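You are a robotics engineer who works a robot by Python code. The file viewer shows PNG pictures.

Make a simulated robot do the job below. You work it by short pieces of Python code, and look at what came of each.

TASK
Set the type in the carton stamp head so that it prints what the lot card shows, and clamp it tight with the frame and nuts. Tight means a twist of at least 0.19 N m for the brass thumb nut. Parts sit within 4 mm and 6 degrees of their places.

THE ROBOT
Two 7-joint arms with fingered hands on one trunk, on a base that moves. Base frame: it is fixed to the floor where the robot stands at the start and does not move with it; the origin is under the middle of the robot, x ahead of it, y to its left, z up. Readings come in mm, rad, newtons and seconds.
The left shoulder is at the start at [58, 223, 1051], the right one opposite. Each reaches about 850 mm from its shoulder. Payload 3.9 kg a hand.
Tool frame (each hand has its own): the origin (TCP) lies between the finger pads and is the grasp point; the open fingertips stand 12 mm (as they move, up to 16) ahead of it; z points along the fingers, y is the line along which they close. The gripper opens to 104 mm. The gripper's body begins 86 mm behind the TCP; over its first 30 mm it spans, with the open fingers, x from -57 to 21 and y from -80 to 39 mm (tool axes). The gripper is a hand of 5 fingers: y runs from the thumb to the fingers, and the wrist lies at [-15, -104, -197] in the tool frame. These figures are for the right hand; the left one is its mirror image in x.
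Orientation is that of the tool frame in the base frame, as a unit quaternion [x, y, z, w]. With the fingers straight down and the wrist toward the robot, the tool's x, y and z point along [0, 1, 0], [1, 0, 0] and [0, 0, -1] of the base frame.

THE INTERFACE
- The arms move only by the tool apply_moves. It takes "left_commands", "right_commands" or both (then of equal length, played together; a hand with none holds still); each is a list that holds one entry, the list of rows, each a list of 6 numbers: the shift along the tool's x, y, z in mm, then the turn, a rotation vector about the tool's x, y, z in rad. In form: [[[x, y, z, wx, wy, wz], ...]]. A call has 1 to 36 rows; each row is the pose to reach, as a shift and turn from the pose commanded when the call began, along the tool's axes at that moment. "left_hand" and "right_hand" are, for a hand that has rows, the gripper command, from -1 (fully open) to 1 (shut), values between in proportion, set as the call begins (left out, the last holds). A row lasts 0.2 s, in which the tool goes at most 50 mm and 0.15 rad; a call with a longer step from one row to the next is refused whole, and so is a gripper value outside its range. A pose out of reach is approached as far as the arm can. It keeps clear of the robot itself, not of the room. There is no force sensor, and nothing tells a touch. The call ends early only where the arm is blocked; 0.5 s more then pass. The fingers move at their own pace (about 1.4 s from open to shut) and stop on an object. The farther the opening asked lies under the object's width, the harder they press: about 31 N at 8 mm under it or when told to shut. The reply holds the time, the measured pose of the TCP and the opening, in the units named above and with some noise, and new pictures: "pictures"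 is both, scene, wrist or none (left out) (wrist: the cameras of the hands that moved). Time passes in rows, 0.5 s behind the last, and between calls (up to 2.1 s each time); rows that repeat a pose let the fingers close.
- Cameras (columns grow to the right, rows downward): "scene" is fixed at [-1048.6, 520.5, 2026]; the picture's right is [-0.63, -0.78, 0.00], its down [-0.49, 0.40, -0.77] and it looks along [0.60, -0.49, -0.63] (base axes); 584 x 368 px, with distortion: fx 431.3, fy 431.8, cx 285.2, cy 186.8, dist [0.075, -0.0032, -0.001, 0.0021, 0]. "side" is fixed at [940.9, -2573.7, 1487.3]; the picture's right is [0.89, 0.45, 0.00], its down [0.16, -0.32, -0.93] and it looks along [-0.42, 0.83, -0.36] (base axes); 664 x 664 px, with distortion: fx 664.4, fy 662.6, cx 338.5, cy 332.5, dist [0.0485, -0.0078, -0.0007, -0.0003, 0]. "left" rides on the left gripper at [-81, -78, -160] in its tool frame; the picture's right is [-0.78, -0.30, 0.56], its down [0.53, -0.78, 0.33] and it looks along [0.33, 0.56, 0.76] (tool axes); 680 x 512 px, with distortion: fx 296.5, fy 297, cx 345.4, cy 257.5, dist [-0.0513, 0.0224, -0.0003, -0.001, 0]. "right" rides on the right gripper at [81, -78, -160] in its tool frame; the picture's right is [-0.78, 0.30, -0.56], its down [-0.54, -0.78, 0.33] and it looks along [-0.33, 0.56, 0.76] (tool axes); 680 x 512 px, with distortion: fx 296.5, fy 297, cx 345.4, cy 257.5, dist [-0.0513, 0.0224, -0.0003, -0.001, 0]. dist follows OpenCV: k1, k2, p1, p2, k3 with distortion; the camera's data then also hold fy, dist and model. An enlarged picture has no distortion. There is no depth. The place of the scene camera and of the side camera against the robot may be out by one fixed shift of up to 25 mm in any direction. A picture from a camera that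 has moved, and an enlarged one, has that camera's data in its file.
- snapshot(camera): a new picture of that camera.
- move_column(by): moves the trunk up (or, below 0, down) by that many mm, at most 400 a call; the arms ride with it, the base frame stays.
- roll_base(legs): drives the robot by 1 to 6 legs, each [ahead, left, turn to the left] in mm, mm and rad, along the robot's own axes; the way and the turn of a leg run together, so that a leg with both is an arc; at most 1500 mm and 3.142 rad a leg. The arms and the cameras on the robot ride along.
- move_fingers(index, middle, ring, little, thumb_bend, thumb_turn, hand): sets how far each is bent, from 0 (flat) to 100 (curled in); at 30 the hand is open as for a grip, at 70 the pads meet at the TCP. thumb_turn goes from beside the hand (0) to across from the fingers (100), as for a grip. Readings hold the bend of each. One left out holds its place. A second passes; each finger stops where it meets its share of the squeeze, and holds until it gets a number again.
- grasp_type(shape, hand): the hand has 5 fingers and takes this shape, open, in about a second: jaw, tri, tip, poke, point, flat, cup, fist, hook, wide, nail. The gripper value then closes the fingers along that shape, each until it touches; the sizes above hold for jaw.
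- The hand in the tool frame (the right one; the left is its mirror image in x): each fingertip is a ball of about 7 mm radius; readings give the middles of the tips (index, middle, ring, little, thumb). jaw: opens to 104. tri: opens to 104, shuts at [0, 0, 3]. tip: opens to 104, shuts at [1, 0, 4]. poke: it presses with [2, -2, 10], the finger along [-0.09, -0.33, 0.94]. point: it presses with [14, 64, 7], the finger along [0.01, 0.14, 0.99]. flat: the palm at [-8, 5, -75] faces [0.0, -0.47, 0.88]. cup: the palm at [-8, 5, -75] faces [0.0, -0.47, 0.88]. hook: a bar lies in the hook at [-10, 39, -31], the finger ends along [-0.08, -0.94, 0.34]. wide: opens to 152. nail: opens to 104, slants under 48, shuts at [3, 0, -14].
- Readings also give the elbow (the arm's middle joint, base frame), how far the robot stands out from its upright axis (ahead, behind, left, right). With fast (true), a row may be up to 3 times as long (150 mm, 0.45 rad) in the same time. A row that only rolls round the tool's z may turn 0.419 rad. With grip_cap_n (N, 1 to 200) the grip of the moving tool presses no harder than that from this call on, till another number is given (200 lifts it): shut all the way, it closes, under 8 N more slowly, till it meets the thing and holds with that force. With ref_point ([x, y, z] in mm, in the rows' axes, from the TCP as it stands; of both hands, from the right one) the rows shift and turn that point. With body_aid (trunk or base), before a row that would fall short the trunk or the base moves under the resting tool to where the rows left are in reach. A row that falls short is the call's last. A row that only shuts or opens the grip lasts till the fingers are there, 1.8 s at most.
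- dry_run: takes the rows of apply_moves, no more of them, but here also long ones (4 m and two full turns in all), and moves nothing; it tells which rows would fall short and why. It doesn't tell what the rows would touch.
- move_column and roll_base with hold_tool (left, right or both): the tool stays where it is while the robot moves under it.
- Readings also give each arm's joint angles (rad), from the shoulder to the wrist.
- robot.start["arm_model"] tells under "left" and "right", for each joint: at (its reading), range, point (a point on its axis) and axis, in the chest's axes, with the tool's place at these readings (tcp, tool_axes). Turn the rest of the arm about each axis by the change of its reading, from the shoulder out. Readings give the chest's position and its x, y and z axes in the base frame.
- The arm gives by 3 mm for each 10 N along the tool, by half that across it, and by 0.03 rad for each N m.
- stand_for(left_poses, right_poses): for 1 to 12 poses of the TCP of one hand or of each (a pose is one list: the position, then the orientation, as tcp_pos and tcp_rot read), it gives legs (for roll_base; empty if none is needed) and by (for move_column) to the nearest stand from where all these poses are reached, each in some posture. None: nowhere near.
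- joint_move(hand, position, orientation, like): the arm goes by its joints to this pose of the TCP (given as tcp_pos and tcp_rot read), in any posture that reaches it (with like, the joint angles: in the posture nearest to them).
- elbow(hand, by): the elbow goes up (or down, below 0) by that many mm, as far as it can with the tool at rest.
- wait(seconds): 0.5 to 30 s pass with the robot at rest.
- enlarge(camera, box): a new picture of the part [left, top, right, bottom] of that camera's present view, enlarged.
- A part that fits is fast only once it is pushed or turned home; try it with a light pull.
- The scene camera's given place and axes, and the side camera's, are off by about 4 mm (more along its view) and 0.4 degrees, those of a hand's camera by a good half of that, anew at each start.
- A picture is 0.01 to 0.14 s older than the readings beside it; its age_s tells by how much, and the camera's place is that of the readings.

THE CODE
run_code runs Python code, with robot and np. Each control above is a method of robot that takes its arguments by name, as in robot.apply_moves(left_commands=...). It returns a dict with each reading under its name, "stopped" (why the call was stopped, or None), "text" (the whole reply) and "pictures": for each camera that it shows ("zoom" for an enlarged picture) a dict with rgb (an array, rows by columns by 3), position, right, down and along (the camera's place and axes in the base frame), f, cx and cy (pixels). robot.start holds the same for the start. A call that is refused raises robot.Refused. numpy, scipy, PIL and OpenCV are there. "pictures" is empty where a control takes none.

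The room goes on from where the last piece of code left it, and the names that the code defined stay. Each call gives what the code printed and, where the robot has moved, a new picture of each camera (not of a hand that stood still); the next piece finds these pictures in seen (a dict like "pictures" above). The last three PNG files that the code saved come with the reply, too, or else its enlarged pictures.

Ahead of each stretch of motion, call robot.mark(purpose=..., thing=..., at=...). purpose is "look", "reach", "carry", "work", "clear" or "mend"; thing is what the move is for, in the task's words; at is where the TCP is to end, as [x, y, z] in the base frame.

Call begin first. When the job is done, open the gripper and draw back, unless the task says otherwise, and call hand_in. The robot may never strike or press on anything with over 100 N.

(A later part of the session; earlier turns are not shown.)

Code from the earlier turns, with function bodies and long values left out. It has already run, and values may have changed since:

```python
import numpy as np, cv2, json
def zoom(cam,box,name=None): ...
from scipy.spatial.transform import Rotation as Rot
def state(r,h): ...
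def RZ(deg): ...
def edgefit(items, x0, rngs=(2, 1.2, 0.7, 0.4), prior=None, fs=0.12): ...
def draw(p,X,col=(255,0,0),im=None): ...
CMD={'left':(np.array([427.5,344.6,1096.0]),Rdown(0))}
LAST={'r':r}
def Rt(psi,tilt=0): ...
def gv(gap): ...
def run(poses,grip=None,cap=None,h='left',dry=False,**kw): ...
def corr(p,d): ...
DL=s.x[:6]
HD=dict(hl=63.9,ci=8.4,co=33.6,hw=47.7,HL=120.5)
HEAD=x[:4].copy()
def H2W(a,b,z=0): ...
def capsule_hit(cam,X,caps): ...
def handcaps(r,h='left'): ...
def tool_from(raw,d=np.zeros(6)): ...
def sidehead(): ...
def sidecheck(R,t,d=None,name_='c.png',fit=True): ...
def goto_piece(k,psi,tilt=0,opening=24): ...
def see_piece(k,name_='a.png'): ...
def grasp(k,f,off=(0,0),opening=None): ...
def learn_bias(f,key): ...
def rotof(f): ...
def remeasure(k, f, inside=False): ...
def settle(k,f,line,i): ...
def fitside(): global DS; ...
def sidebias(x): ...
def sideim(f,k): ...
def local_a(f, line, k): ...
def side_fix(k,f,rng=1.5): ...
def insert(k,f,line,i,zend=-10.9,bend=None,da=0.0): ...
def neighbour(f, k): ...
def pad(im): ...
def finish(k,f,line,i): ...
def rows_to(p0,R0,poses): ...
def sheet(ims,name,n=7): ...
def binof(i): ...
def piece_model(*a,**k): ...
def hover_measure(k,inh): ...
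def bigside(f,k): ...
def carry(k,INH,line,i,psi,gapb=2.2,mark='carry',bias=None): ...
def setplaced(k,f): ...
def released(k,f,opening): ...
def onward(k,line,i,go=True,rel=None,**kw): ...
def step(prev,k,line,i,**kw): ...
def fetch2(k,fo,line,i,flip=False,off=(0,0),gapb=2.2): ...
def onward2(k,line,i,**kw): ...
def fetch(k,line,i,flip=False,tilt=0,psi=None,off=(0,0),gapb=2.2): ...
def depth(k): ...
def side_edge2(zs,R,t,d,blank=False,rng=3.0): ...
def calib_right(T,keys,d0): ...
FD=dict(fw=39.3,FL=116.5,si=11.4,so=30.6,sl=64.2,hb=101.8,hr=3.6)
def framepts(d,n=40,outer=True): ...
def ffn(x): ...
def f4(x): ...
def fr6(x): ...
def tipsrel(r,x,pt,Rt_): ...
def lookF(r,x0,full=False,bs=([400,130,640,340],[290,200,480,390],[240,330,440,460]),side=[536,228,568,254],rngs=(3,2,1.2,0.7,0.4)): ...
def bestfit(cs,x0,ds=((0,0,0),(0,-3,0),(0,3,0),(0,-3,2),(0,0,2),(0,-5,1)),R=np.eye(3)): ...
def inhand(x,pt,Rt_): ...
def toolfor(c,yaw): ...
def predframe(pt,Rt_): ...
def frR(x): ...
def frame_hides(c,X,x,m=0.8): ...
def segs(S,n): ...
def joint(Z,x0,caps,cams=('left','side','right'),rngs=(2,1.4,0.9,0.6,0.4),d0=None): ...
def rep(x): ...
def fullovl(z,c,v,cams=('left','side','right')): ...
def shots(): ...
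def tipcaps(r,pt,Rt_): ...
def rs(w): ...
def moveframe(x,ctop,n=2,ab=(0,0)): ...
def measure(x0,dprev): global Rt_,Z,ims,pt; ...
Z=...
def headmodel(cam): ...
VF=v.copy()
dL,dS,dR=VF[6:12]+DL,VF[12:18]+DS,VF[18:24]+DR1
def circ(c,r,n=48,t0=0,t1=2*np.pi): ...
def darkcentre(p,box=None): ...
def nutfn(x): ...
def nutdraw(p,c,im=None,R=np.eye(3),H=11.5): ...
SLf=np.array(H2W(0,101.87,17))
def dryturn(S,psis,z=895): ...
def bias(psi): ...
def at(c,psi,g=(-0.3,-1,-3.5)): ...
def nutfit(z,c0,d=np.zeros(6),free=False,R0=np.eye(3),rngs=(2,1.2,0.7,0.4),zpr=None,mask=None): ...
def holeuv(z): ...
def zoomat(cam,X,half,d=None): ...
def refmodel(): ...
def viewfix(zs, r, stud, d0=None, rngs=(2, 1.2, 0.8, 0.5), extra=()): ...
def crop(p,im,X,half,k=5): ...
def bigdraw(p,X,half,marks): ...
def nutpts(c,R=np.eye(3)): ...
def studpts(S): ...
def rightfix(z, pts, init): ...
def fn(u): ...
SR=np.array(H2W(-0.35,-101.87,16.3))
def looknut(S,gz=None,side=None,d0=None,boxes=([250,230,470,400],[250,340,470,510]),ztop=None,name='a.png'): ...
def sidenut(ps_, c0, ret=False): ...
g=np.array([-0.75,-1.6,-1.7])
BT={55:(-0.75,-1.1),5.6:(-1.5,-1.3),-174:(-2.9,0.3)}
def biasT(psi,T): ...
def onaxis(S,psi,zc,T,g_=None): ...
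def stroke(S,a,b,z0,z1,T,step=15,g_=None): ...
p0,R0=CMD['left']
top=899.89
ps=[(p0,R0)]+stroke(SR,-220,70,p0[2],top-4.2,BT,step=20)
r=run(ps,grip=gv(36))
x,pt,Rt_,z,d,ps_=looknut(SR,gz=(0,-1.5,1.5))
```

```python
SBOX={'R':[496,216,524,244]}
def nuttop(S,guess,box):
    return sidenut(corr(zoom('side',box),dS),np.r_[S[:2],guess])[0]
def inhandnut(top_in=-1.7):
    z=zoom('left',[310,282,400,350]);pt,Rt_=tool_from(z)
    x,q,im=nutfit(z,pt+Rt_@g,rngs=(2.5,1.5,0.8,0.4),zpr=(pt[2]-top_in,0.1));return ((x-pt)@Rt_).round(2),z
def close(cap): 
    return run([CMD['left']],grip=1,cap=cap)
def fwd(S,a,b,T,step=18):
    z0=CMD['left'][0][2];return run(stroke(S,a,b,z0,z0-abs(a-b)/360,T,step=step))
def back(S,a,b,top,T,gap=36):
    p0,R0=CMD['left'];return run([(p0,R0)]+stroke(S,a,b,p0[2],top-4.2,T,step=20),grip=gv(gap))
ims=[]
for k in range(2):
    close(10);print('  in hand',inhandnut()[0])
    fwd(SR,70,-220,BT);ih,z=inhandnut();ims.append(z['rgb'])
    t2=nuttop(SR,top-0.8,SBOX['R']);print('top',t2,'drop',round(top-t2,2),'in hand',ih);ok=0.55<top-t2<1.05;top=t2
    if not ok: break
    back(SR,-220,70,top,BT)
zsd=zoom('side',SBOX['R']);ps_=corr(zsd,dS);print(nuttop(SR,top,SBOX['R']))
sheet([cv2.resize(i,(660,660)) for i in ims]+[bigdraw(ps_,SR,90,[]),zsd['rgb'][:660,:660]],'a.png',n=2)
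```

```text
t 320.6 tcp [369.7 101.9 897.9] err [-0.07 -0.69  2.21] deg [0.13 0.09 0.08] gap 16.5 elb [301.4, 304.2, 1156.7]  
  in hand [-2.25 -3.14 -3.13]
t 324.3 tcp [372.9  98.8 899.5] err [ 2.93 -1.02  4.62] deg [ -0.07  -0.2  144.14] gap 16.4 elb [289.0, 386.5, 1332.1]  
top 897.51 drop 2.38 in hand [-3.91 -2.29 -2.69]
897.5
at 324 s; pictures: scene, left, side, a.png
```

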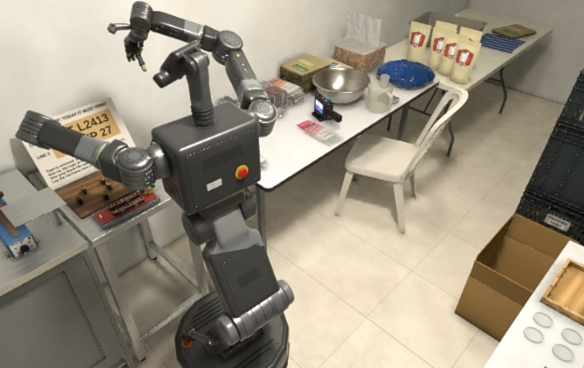

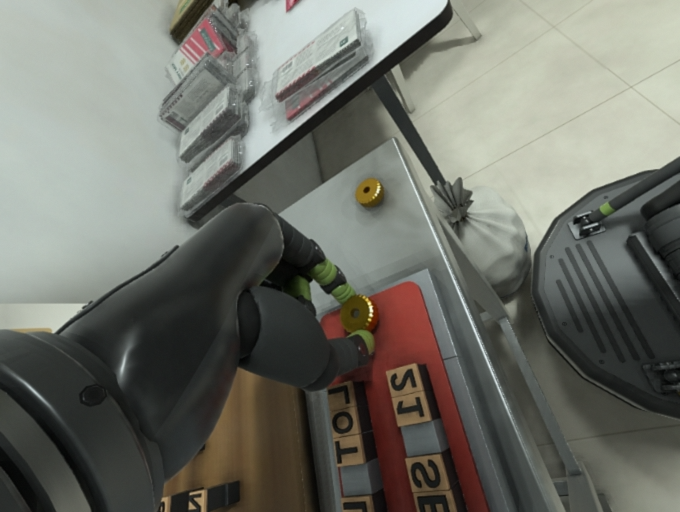

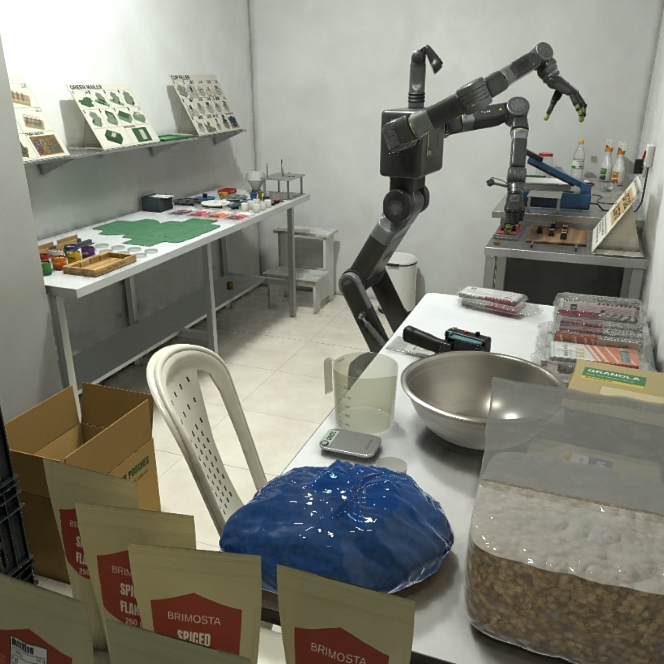

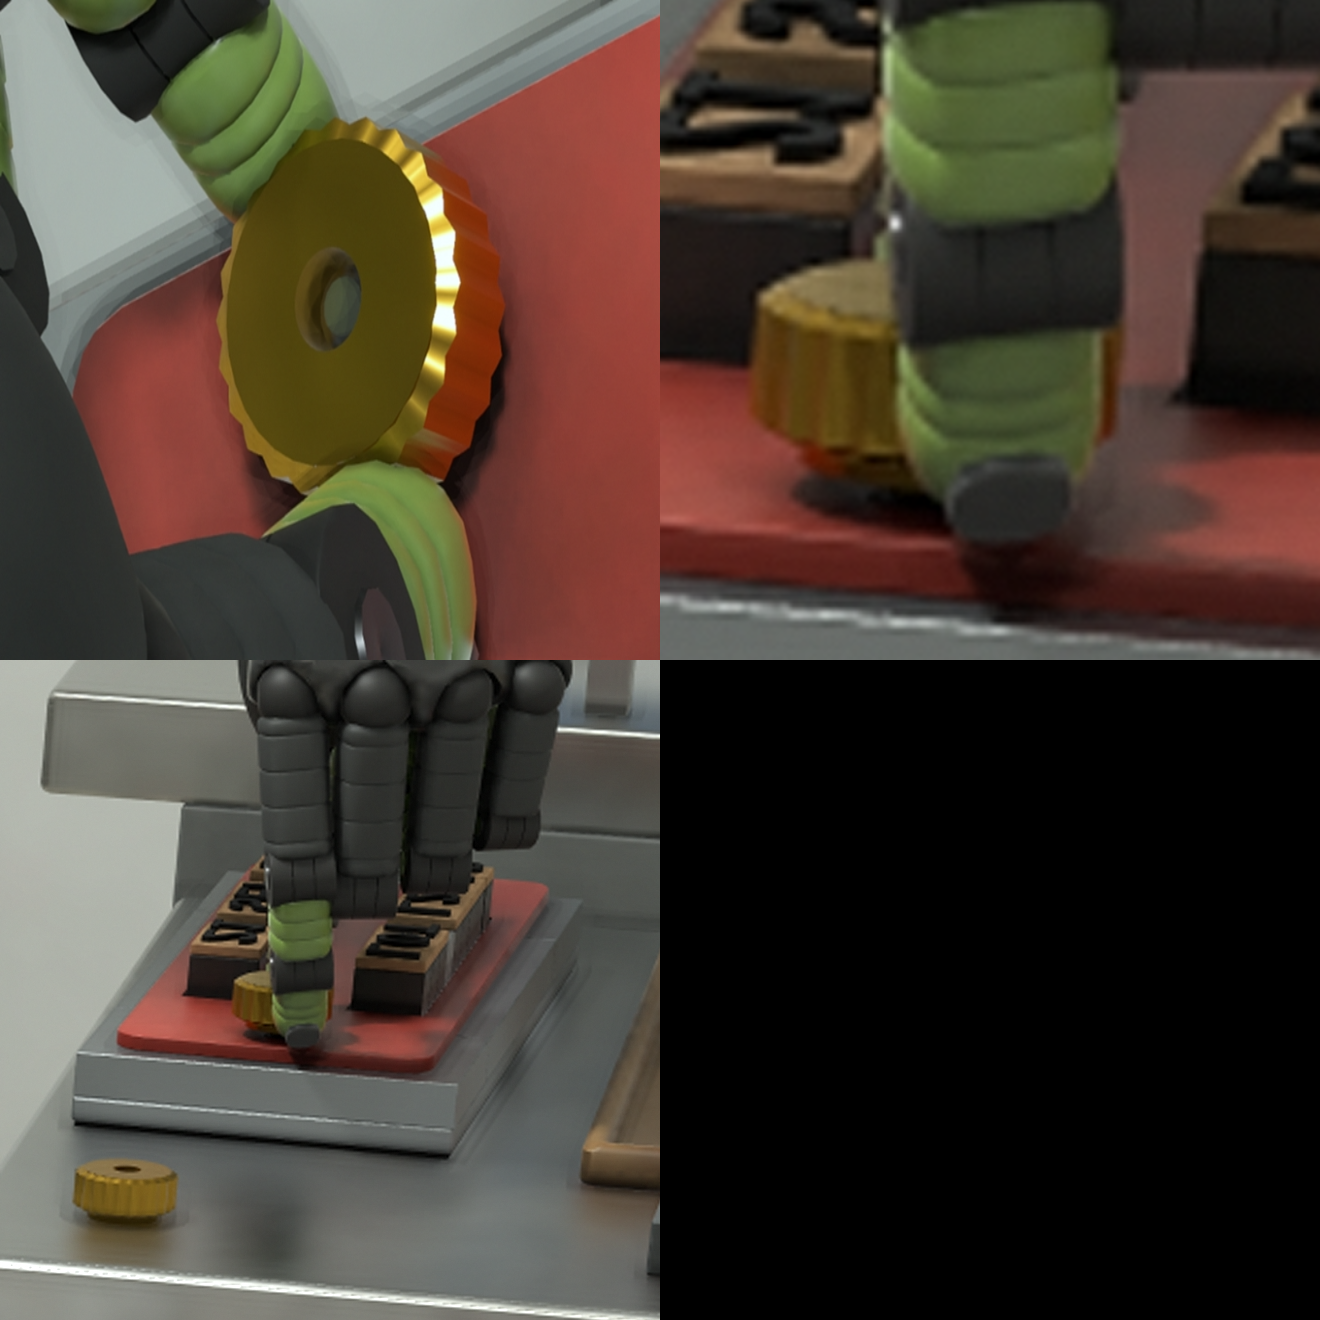

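```python
print(robot.dry_run(left_commands=[[[0,0,0,0,0,0]]])['text'])
p,R=state(LAST['r'],'left');print(np.array(LAST['r']['left_fingertips'])@R.T+p)
z0=895.69;ps=stroke(SR,70,-220,z0,z0-290/360,BT,step=18)
for q in (ps[9],(ps[9][0],Rt(-75.9))): print(q[0],(np.array(LAST['r']['left_fingertips'])@q[1].T+q[0])[[0,3,4]].round(1).tolist())
```

```text
every row is in reach
left fingertips at the last pose, as now bent (base frame): [[375.0, 83.0, 893.0], [379.0, 103.0, 954.0], [395.0, 109.0, 962.0], [405.0, 113.0, 967.0], [366.0, 116.0, 895.0]]
[[375.73  83.95 893.77]
 [380.39 103.37 954.72]
 [395.49 110.05 963.76]
 [406.78 113.5  968.29]
 [367.44 116.82 896.73]]
[372.09  99.16 895.24] [[370.6, 84.1, 889.5], [408.9, 103.9, 963.9], [371.9, 118.0, 892.4]]
[372.09  99.16 895.24] [[374.9, 84.3, 889.5], [406.1, 114.0, 963.9], [366.6, 117.2, 892.4]]
at 324 s; pictures: scene, side
```

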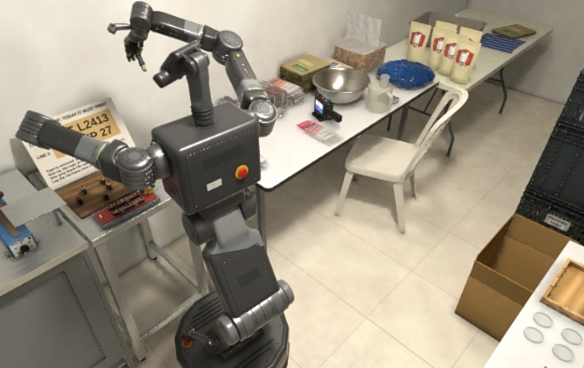

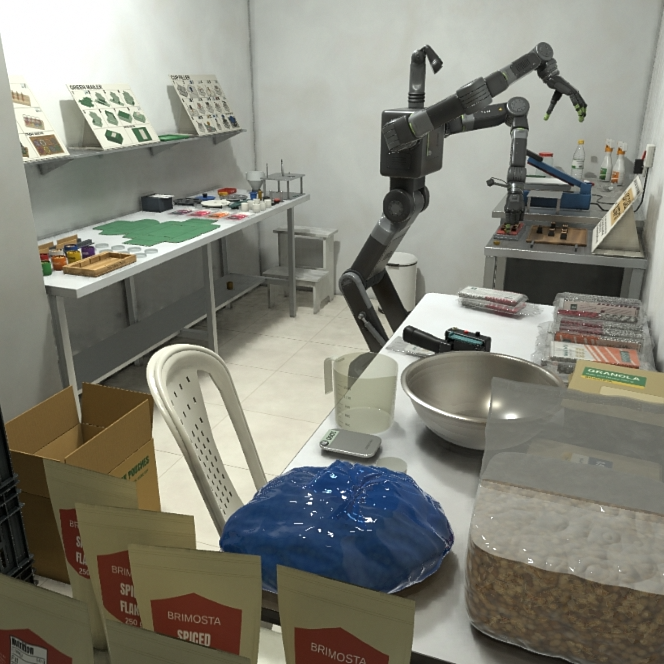

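```python
import re
def drytips(row):
    t=robot.dry_run(left_commands=[[row]])['text'];m=re.search(r'base frame\): (\[\[.*\]\])',t);return np.array(eval(m.group(1))).mean(0)
def cmdaxes():
    A=np.array([(drytips(list(map(float,np.r_[np.eye(3)[i]*900,0,0,0])))-drytips(list(map(float,np.r_[-np.eye(3)[i]*900,0,0,0]))))/1800 for i in range(3)]).T
    U,_,Vt=np.linalg.svd(A);return U@Vt
Rc=cmdaxes();print(np.degrees(Rot.from_matrix(Rc@Rt(-76.07).T).as_rotvec()))
CMD['left']=(ps[9][0].copy(),Rt(-76.07))
p0,R0=CMD['left']
for psb in (70,):
    print(run([(p0,R0)]+stroke(SR,-76.07,psb,p0[2],895.2,BT,step=20),dry=True))
for stp in (18,15,10):
  for a in (70,55):
    q=stroke(SR,-76.07,a,p0[2],895.2,BT,step=24)+stroke(SR,a,-220,895.2,894.4,BT,step=stp)
    print(stp,a,len(q),run(q,dry=True) if len(q)<=36 else '')
```

```text
[-0.08 -0.15  0.3 ]
every row is in reach
18 70 26 left hand would fall short: row 18 (row 18: joint 3 at its end (1 is at the shoulder); short by 0.0 mm and 0.297 rad; another posture of the arm reaches the last pose; with body_aid the robot looks for a place from which the rows are in reach)
18 55 24 every row is in reach
15 70 29 left hand would fall short: row 19 (row 19: joint 3 at its end (1 is at the shoulder); short by 0.0 mm and 0.105 rad; another posture of the arm reaches the last pose; with body_aid the robot looks for a place from which the rows are in reach)
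15 55 27 every row is in reach
10 70 38 
10 55 36 every row is in reach
at 324 s; pictures: scene, side
```

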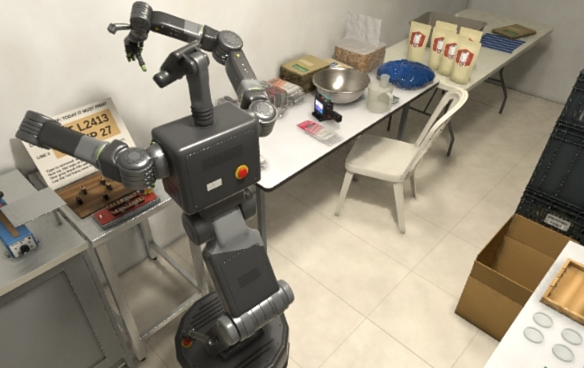

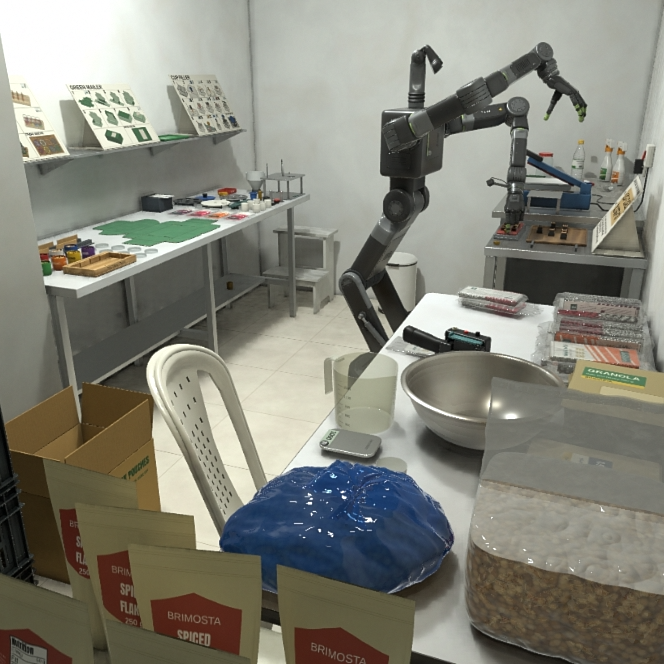

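```python
CMD['left']=(ps[9][0].copy(),Rt(-75.8));top=899.47
back(SR,-75.8,45,top,BT)
def inhandnut(top_in=-1.7):
    z=zoom('left',[310,282,400,350]);pt,Rt_=tool_from(z)
    x,q,im=nutfit(z,pt+Rt_@g,rngs=(2.5,1.5,0.8,0.4),zpr=(pt[2]-top_in,0.1))
    c=corr(z,DL)['position'];x=c+(x-c)*(pt[2]-top_in-c[2])/(x[2]-c[2])   # on the ray, at the given height
    return ((x-pt)@Rt_).round(2),z
ih,z=inhandnut();print(ih,nuttop(SR,top,SBOX['R']))
z0=CMD['left'][0][2];print(run(stroke(SR,45,-230,z0,z0-0.76,BT,step=16),dry=True))
zsd=zoom('side',SBOX['R']);ps_=corr(zsd,dS)
sheet([cv2.resize(z['rgb'],(660,660)),bigdraw(ps_,SR,90,[])],'a.png',n=2)
```

```text
t 327.8 tcp [371.2 102.9 897.6] err [0.37 0.27 2.33] deg [-0.19 -0.17  0.08] gap 36.7 elb [262.2, 345.2, 1107.5]  
[ 0.99 -5.32 -1.72] 899.8
every row is in reach
at 328 s; pictures: scene, left, side, a.png
```

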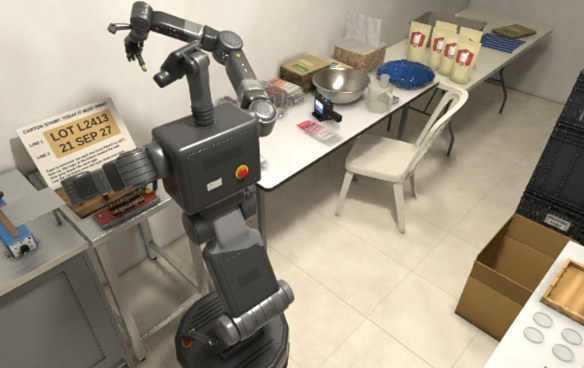

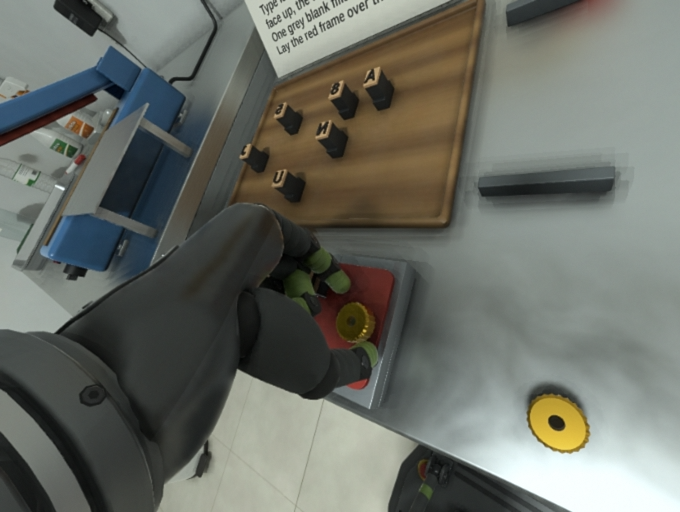

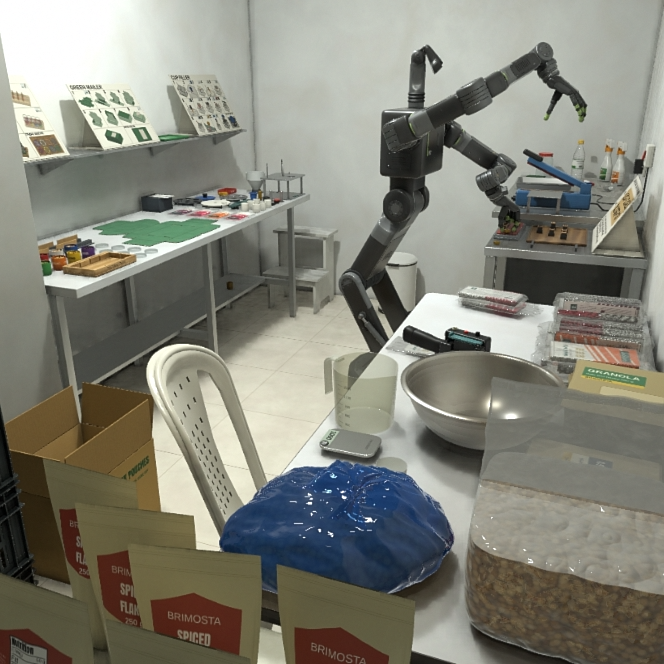

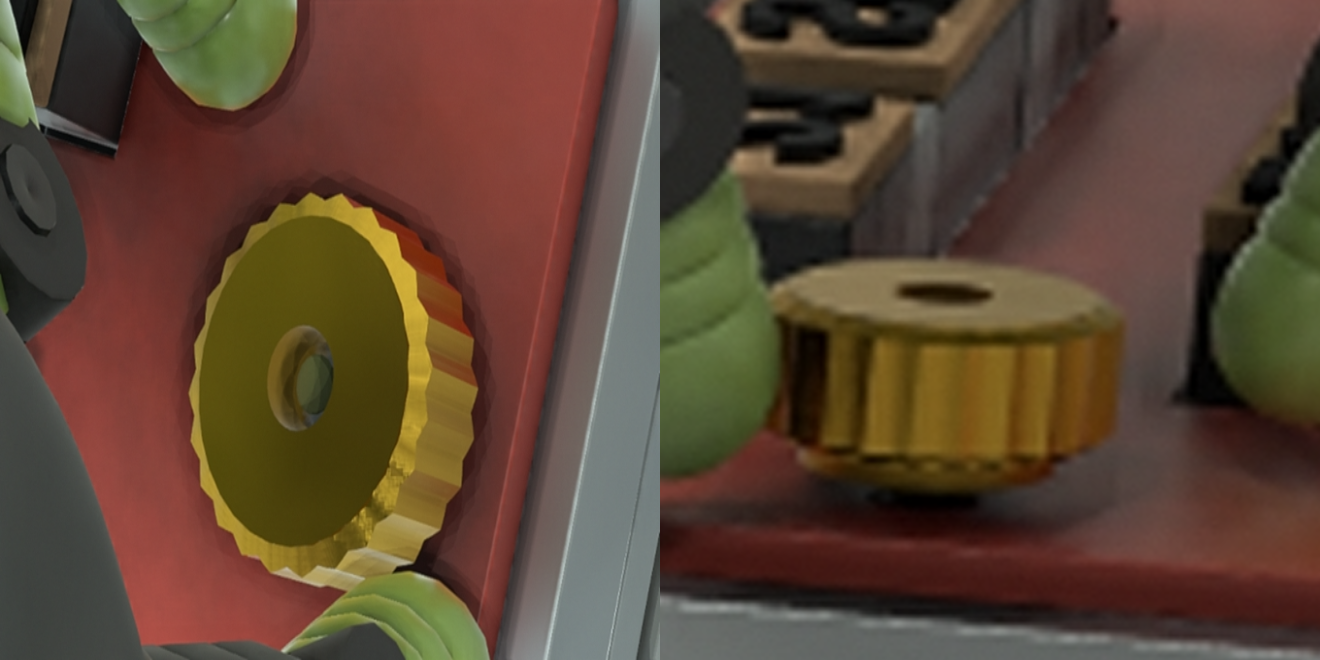

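```python
HEAD0=np.array(HEAD,float).copy();VF0=VF.copy()
def asm(u):
    # world transform of the head assembly: shift of its middle and turn (deg)
    R=RZ(u[2]);return lambda X:(np.array(X,float)-HEAD0[:3])@R.T+HEAD0[:3]+[u[0],u[1],0],R
def sidemodel():
    hw,HL=HD['hw'],HD['HL'];S=[((hw,-HL,0),(hw,HL,0)),((-hw,-HL,0),(-hw,-75,0)),((-hw,-HL,0),(hw,-HL,0)),((hw,-HL,-1),(hw,-HL,-12)),((-hw,-HL,-1),(-hw,-HL,-12)),((hw,HL,-1),(hw,HL,-10))]
    Pm,Dm=segs(S,1.2);R=RZ(HEAD0[3]);X=Pm@R.T+HEAD0[:3];D=Dm@R.T
    fw,FL=FD['fw'],FD['FL'];P2,D2=segs([((fw,-FL+9,0),(fw,FL-9,0)),((-fw,-FL+9,-4),(-fw,FL-9,-4)),((-fw+9,FL,-4),(fw-9,FL,-4)),((-fw+9,-FL,0),(fw-9,-FL,0))],0.8);R=frR(VF0)
    return np.r_[X,P2@R.T+VF0[:3]],np.r_[D,D2@R.T]
SMX,SMD=sidemodel()
def headfit(z,u0,rngs=(2,1.2,0.7,0.4),caps=()):
    p=corr(z,dS);k=~capsule_hit(p['position'],SMX,list(caps)+ZB0)
    def fn(u): T,R=asm(u);return T(SMX[k]),SMD[k]@R.T
    u,q=edgefit([(p,fn)],u0,rngs=rngs,fs=0.1);return u,q,draw(p,fn(u)[0],(0,255,0))
ZB0=[(np.array(H2W(a+s,-58,10)),np.array(H2W(a+s,56,10)),9.5) for a in(21,-21) for s in(-3,3)]
uref,q,im0=headfit(Z['side'][0],[0,0,0]);print('before',uref,q)
best=None
for u0 in ([-1.5,0,-1],[-3,0,0],[-1,-1,-1.5],[-2,-1,-0.7],[-1.5,-2,-1],[-0.5,-1,-1.7]):
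    u,q,im=headfit(zsd,u0,caps=handcaps(LAST['r']));print(u,q)
    if best is None or q['n']*q['inl']>best[0]: best=(q['n']*q['inl'],u,im)
u=best[1]-uref;print('now',u,asm(u)[0]([SR,SLf])-[SR,SLf])
sheet([im0,best[2]],'a.png',n=2)
```

```text
before [-0.18 -0.1  -0.2 ] {'n': 720, 'med': 0.145, 'inl': 0.59}
[-1.86 -0.71 -0.97] {'n': 536, 'med': 0.089, 'inl': 0.64}
[-1.86 -0.71 -0.96] {'n': 545, 'med': 0.091, 'inl': 0.64}
[-1.86 -0.71 -0.96] {'n': 539, 'med': 0.088, 'inl': 0.64}
[-1.86 -0.72 -0.96] {'n': 540, 'med': 0.09, 'inl': 0.65}
[-1.86 -0.71 -0.96] {'n': 540, 'med': 0.089, 'inl': 0.64}
[-1.86 -0.7  -0.96] {'n': 543, 'med': 0.088, 'inl': 0.64}
now [-1.68 -0.61 -0.77] [[-3.04 -0.73  0.  ]
 [-0.33 -0.49  0.  ]]
at 328 s; pictures: a.png
```

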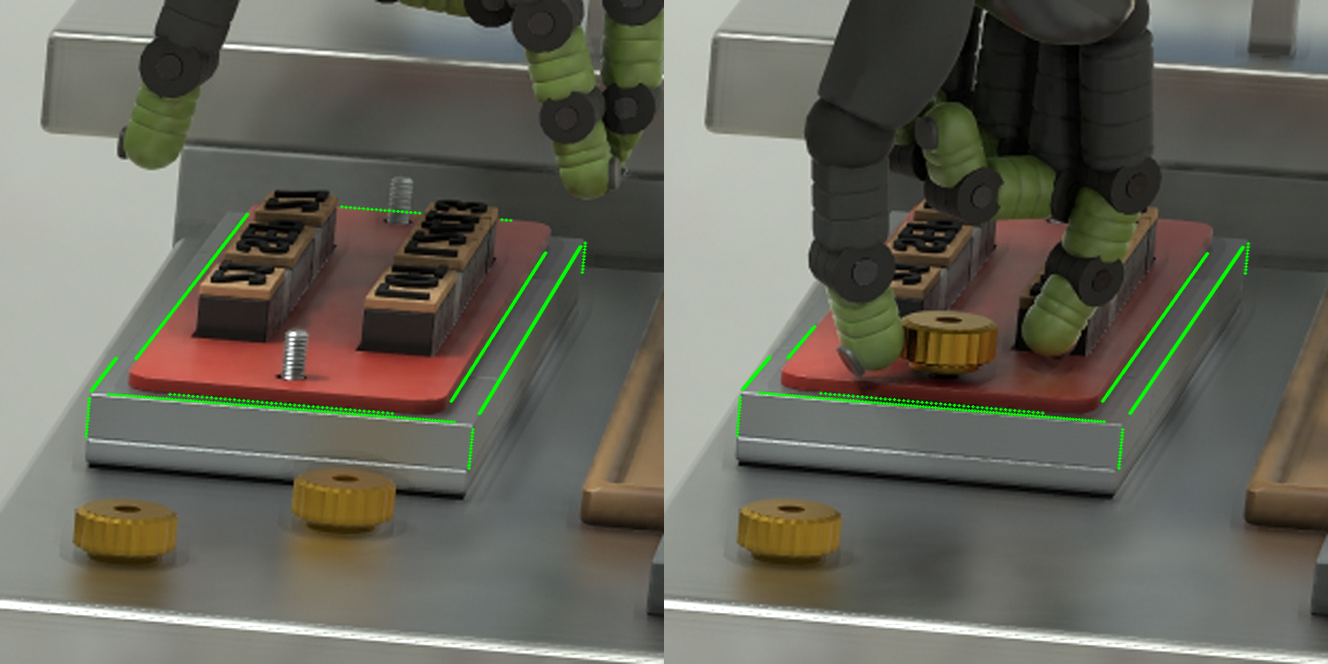

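```python
SR0=SR.copy();SL0=np.array(H2W(0.0,101.87,16.3));U=u.copy()
SR=SR0+[-3.3,-1.0,0];top=899.8
BT[45]=(-0.4,-0.8)
p1,R1=onaxis(SR,45,top-4.2,BT);print(p1-CMD['left'][0])
r=run([(p1,R1)]);print(inhandnut()[0])
close(8);print(inhandnut()[0])
def status(S,guess,key='R'):
    global U
    zsd=zoom('side',SBOX[key]);u,q,im=headfit(zsd,U+uref,caps=handcaps(LAST['r']));U=u-uref
    t=sidenut(corr(zsd,dS),np.r_[S[:2],guess]);ih,z=inhandnut()
    print('  head',U.round(2),'studs moved',(asm(U)[0]([SR0,SL0])-[SR0,SL0])[:,:2].round(1).tolist(),'nut top',t,'in hand',ih,'joints',LAST['r']['left_joint angles'])
    return t[0],z,zsd
fwd(SR,45,-35,BT,step=12);t,z,zsd=status(SR,top-0.2)
z0=CMD['left'][0][2];print(run(stroke(SR,-35,-230,z0,z0-0.5,BT,step=12),dry=True))
```

```text
[-3.8  -1.34  0.33]
t 328.5 tcp [367.2  99.6 897.5] err [ 0.17 -1.69  1.9 ] deg [-0.11  0.04 -0.18] gap 36.7 elb [266.0, 340.3, 1108.3]  
[ 0.12 -1.44 -1.7 ]
t 330.1 tcp [367.  101.  898.8] err [-0.03 -0.29  3.2 ] deg [-0.11  0.04 -0.18] gap 17.6 elb [266.0, 340.3, 1108.3]  
[-0.59 -0.84 -1.7 ]
t 332.2 tcp [370.3 100.8 897.7] err [0.93 1.28 2.32] deg [ 0.11 -0.2  -0.13] gap 19.6 elb [237.5, 449.6, 1201.5]  
  head [-1.68 -0.24 -0.77] studs moved [[-3.0, -0.4], [-0.3, -0.1]] nut top (899.43, -0.04) in hand [-0.95 -1.29 -1.7 ] joints [1.299, 0.819, -1.918, 2.147, 0.468, -0.869, 1.154]
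every row is in reach
at 332 s; pictures: scene, left, side, 1174_zoom.png, 1176_zoom.png, 1177_zoom.png
```

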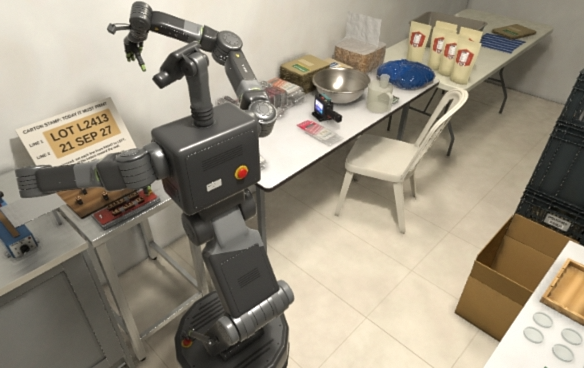

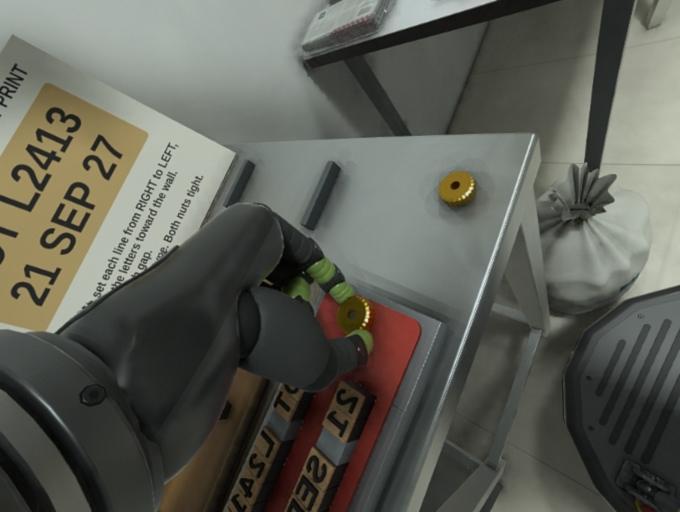

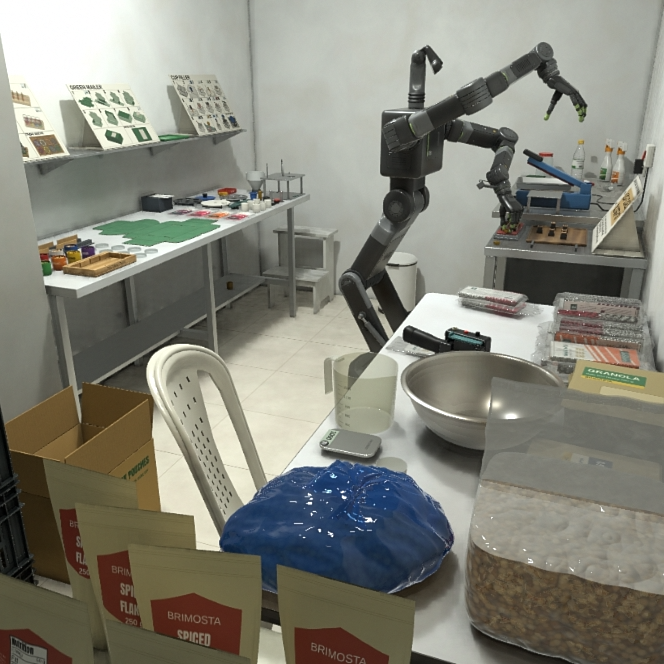

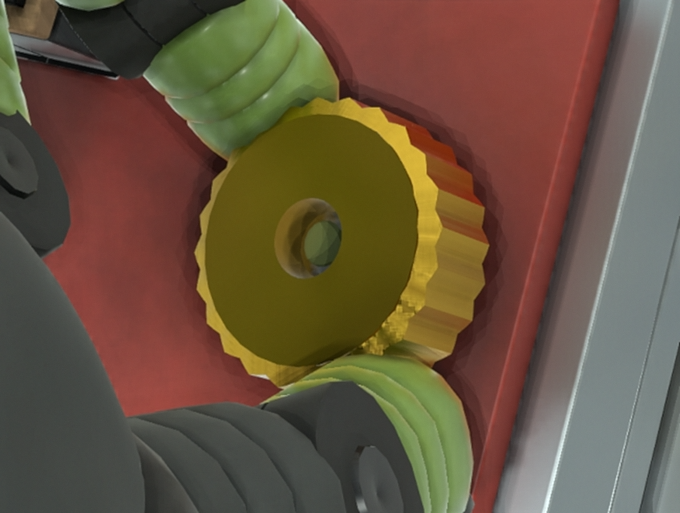

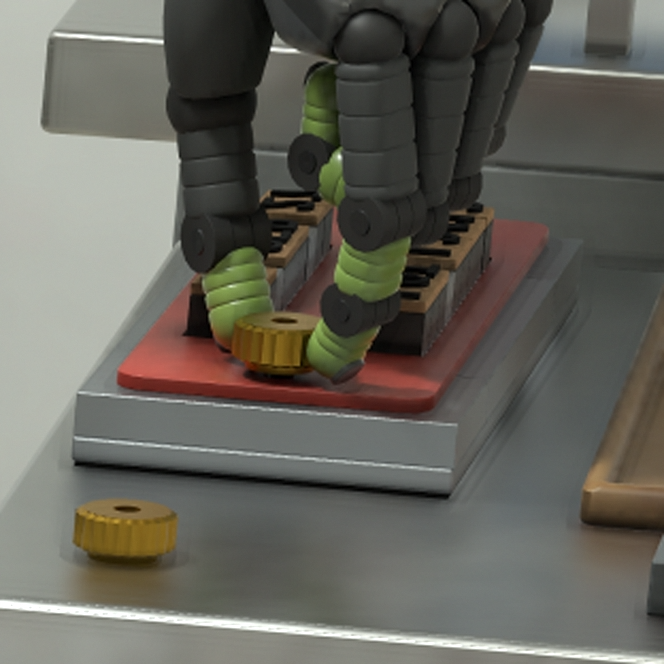

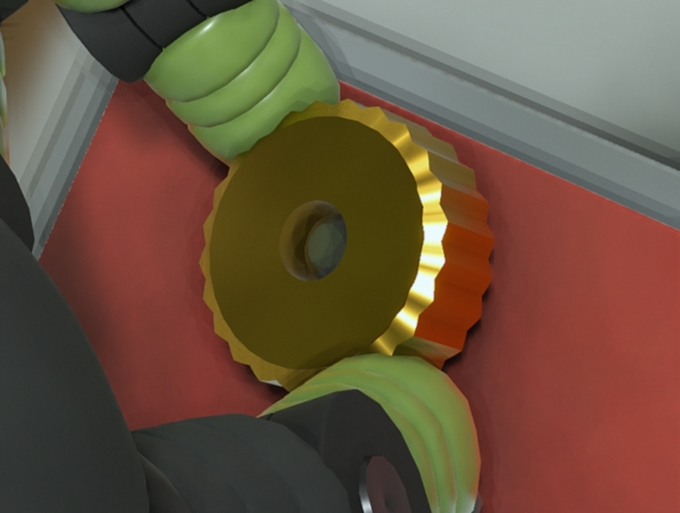

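```python
BT[-235]=(-2.1,0.5)
fwd(SR,-35,-230,BT,step=12);t,z,zsd=status(SR,898.9)
p0,R0=CMD['left'];print(run([(p0,R0)]+stroke(SR,-230,45,p0[2],t-4.2,BT,step=18),dry=True))
sheet([cv2.resize(z['rgb'],(660,660)),bigdraw(corr(zsd,dS),SR,90,[])],'a.png',n=2)
```

```text
t 336.8 tcp [366.1  97.6 898.5] err [-0.52 -1.47  3.66] deg [-0.04  0.11 -0.12] gap 20.2 elb [328.7, 272.0, 1216.8]  
  head [-1.81 -0.23 -0.73] studs moved [[-3.1, -0.3], [-0.5, -0.1]] nut top (899.08, -1.78) in hand [-1.24 -0.67 -1.7 ] joints [1.407, 0.204, -1.929, 1.461, 1.703, -1.759, -2.735]
every row is in reach
at 337 s; pictures: scene, left, side, a.png
```

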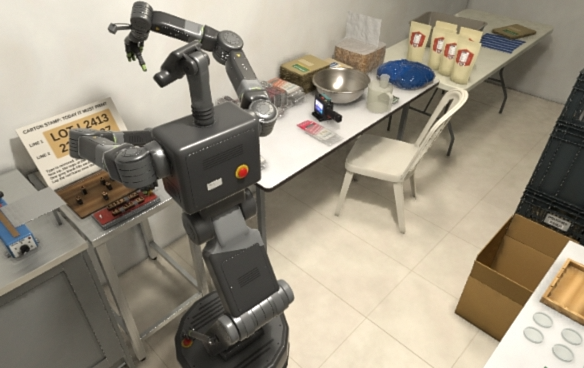

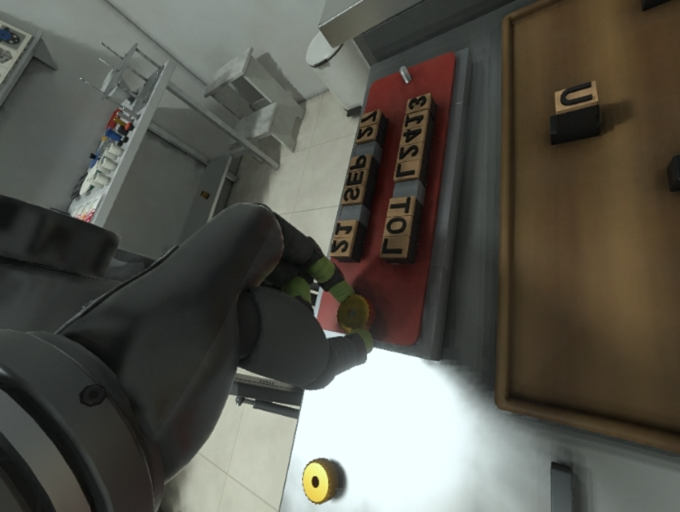

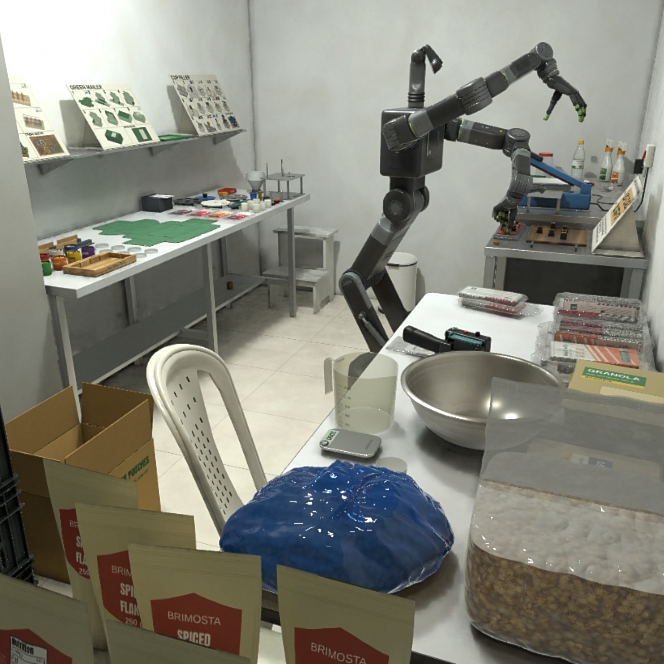

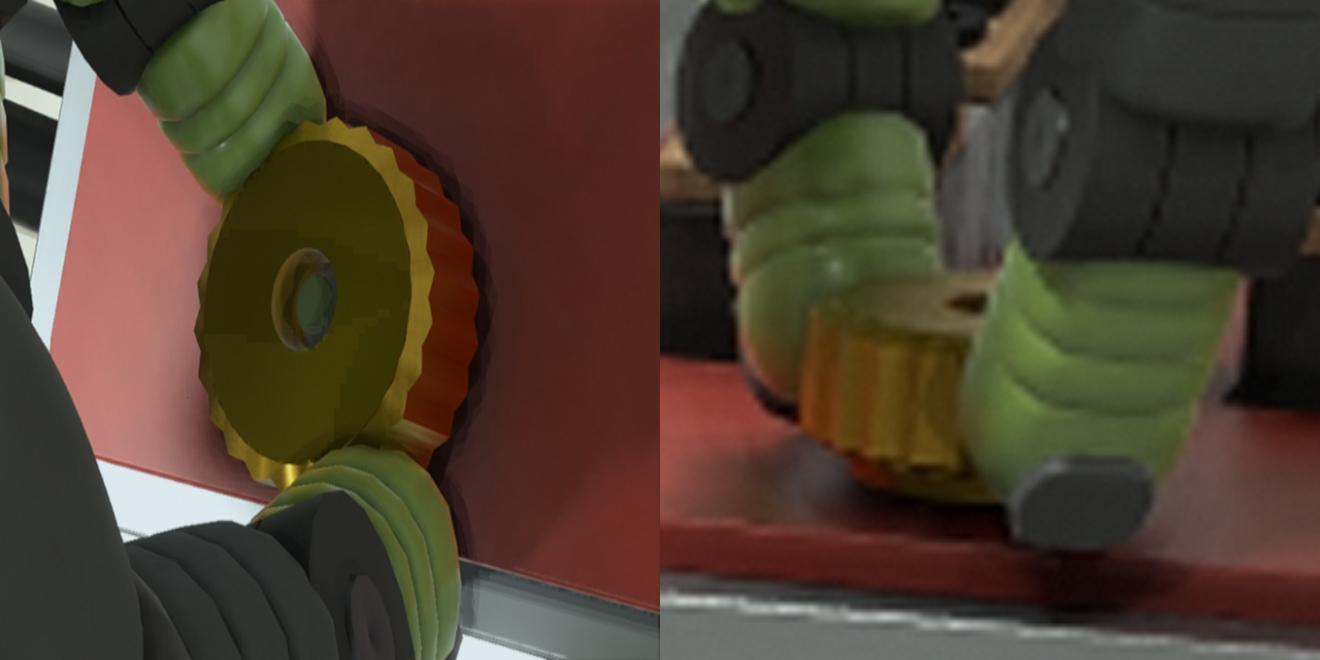

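```python
top=898.9
def back(S,a,b,top,T,gap=37,step=18):
    p0,R0=CMD['left'];ps=[(p0,R0)]+stroke(S,a,b,p0[2],top-4.2,T,step=step)
    assert run(ps,dry=True).startswith('every'),run(ps,dry=True)
    return run(ps,grip=gv(gap))
def fwd(S,a,b,T,step=12,pitch=1.0):
    z0=CMD['left'][0][2];ps=stroke(S,a,b,z0,z0-pitch*abs(a-b)/360,T,step=step)
    assert run(ps,dry=True).startswith('every'),run(ps,dry=True)
    r=run(ps);assert 'out of reach' not in r['text'];return r
for k in range(2):
    back(SR,-230,45,top,BT);t,z,zsd=status(SR,top)
    if abs(t-top)>0.35 or np.linalg.norm((inhandnut()[0]-g)[:2])>2: print('check');break
    top=t;z0=CMD['left'][0][2];dr_=run(stroke(SR,45,-230,z0,z0-0.76,BT,step=12),dry=True)
    if not dr_.startswith('every'): print(dr_);break
    close(8);fwd(SR,45,-230,BT);top-=0.76;t,z,zsd=status(SR,top)
sheet([cv2.resize(z['rgb'],(660,660)),bigdraw(corr(zsd,dS),SR,90,[])],'a.png',n=2)
```

```text
t 341.8 tcp [366.7 101.6 897.2] err [-0.33  0.31  2.5 ] deg [-0.28 -0.38  0.18] gap 37.0 elb [268.2, 341.0, 1106.4]  
  head [-1.74 -0.47 -0.73] studs moved [[-3.0, -0.6], [-0.4, -0.3]] nut top (898.92, 0.18) in hand [-0.34 -0.91 -1.7 ] joints [0.993, 0.426, -1.585, 2.007, 0.497, -2.011, 2.269]
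t 343.4 tcp [366.9 102.1 897. ] err [-0.13  0.81  2.3 ] deg [-0.04 -0.11 -0.03] gap 20.0 elb [269.7, 340.4, 1108.3]  
t 349.2 tcp [369.4  98.8 897.2] err [ 2.78 -0.27  3.26] deg [-0.1  -0.4  -0.12] gap 18.7 elb [332.2, 265.5, 1230.7]  
  head [-1.2  -4.91 -0.64] studs moved [[-2.3, -5.0], [-0.1, -4.8]] nut top (897.28, -0.57) in hand [-1.74  0.09 -1.7 ] joints [1.452, 0.188, -1.997, 1.457, 1.752, -1.705, -2.745]
t 354.4 tcp [367.5 101.3 897. ] err [0.47 0.01 3.04] deg [-0.09 -0.21  0.08] gap 34.9 elb [264.1, 338.6, 1107.2]  
  head [-1.1  -5.21 -0.68] studs moved [[-2.3, -5.3], [0.1, -5.1]] nut top (897.25, -0.23) in hand [-3.66 -3.62 -1.7 ] joints [0.99, 0.424, -1.581, 2.002, 0.496, -2.011, 2.258]
check
at 354 s; pictures: scene, left, side, a.png
```

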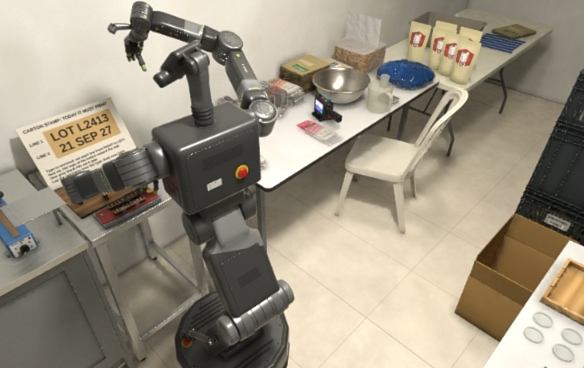

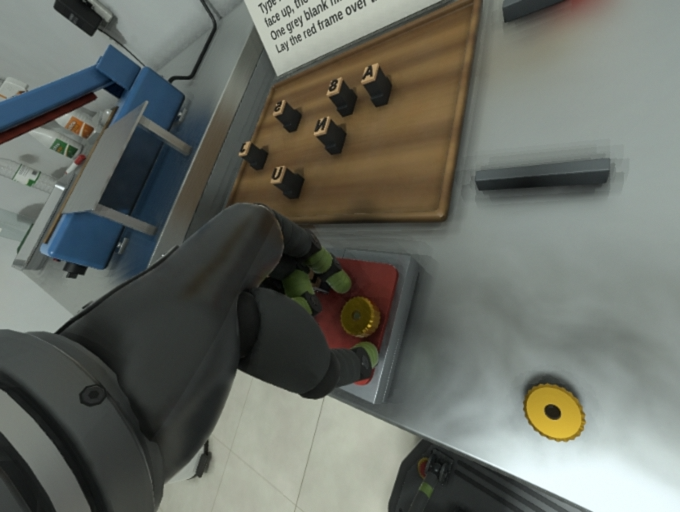

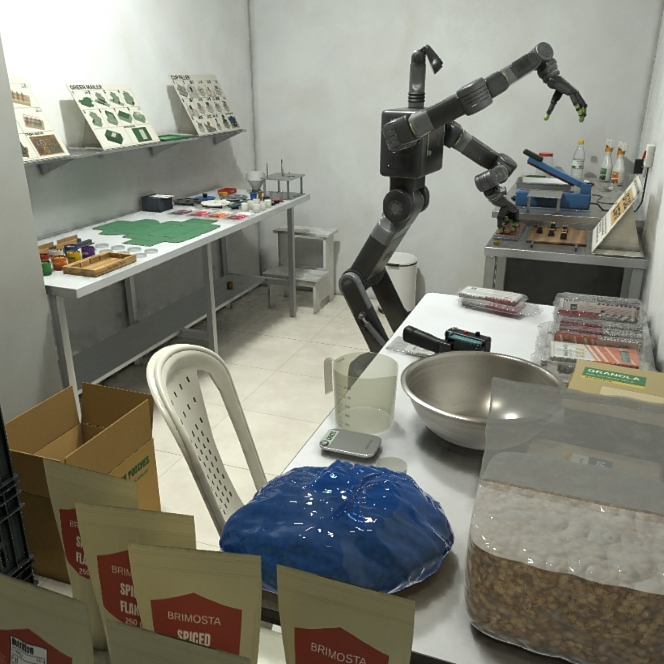

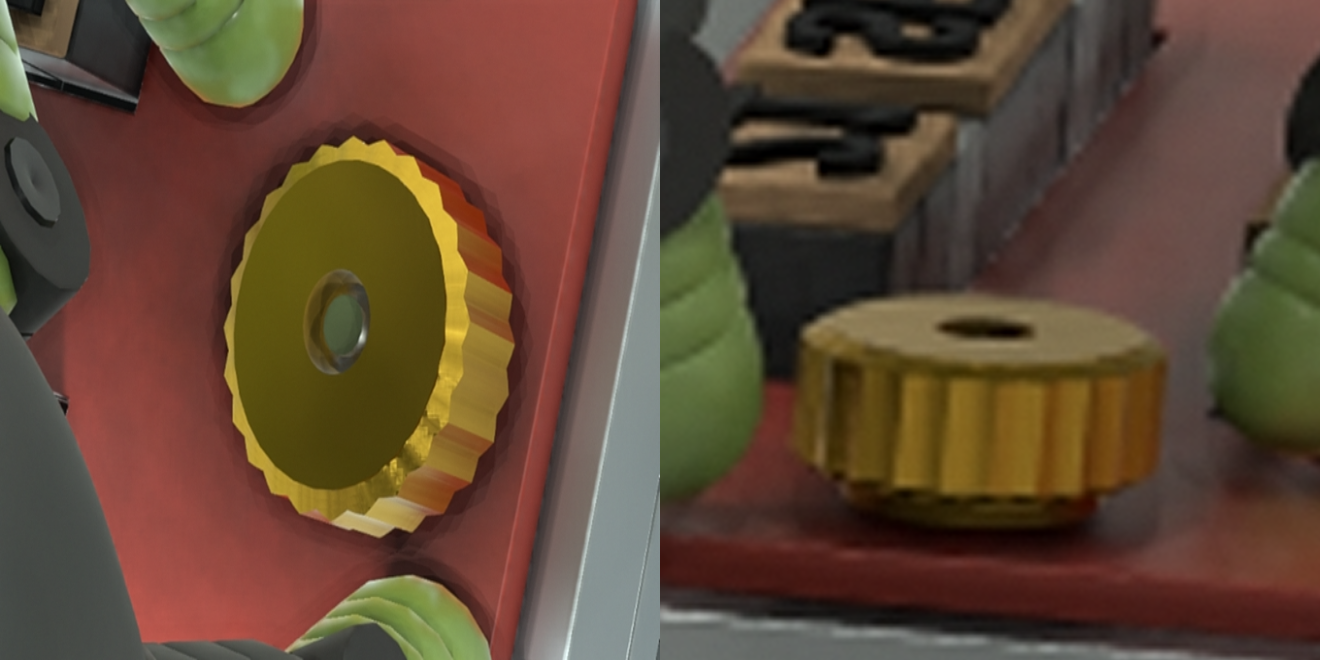

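```python
def Snow(S0): return asm(U)[0](S0)
ih=inhandnut()[0];off=(CMD['left'][1]@(ih-[-0.5,-1.0,-1.7]));print('by hand cam',SR+off,'by side',Snow(SR0))
Sa=SR+np.r_[off[:2],0];top=898.15
g=np.array([-0.7,-1.2,-1.7])
r=run([onaxis(Sa,45,top-4.1,BT)]);close(8);print(inhandnut()[0])
Sb=SR0+[0.3,0.6,0];z0=CMD['left'][0][2]
n=9;w=np.ones(n);w[0]=w[-1]=0.5;ts=np.cumsum(w)/w.sum()
ps=[onaxis(Sa+(Sb-Sa)*t,45-80*t,z0-0.22*t,BT) for t in ts];print(run(ps,dry=True))
r=run(ps);top-=0.22
t,z,zsd=status(SR0,top)
sheet([cv2.resize(z['rgb'],(660,660)),bigdraw(corr(zsd,dS),SR0,90,[])],'a.png',n=2)
```

```text
by hand cam [366.4   94.73 897.2 ] by side [367.01  94.51 897.2 ]
t 354.9 tcp [368.   95.  895.9] err [ 0.85 -1.88  1.85] deg [-0.04 -0.11 -0.03] gap 34.9 elb [272.1, 333.9, 1106.4]  
t 356.5 tcp [367.5  95.3 896. ] err [ 0.35 -1.58  1.95] deg [-0.04 -0.11 -0.03] gap 17.6 elb [268.3, 335.8, 1107.9]  
[-1.31 -1.24 -1.7 ]
every row is in reach
t 358.7 tcp [372.5  99.1 896.5] err [-0.11 -2.21  2.67] deg [-0.1  -0.31 -0.08] gap 17.7 elb [234.9, 449.1, 1204.5]  
  head [-1.12 -4.77 -0.66] studs moved [[-2.3, -4.9], [0.0, -4.7]] nut top (897.25, -3.71) in hand [-4.47 -1.17 -1.72] joints [1.297, 0.817, -1.922, 2.136, 0.457, -0.857, 1.157]
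at 359 s; pictures: scene, left, side, a.png
```

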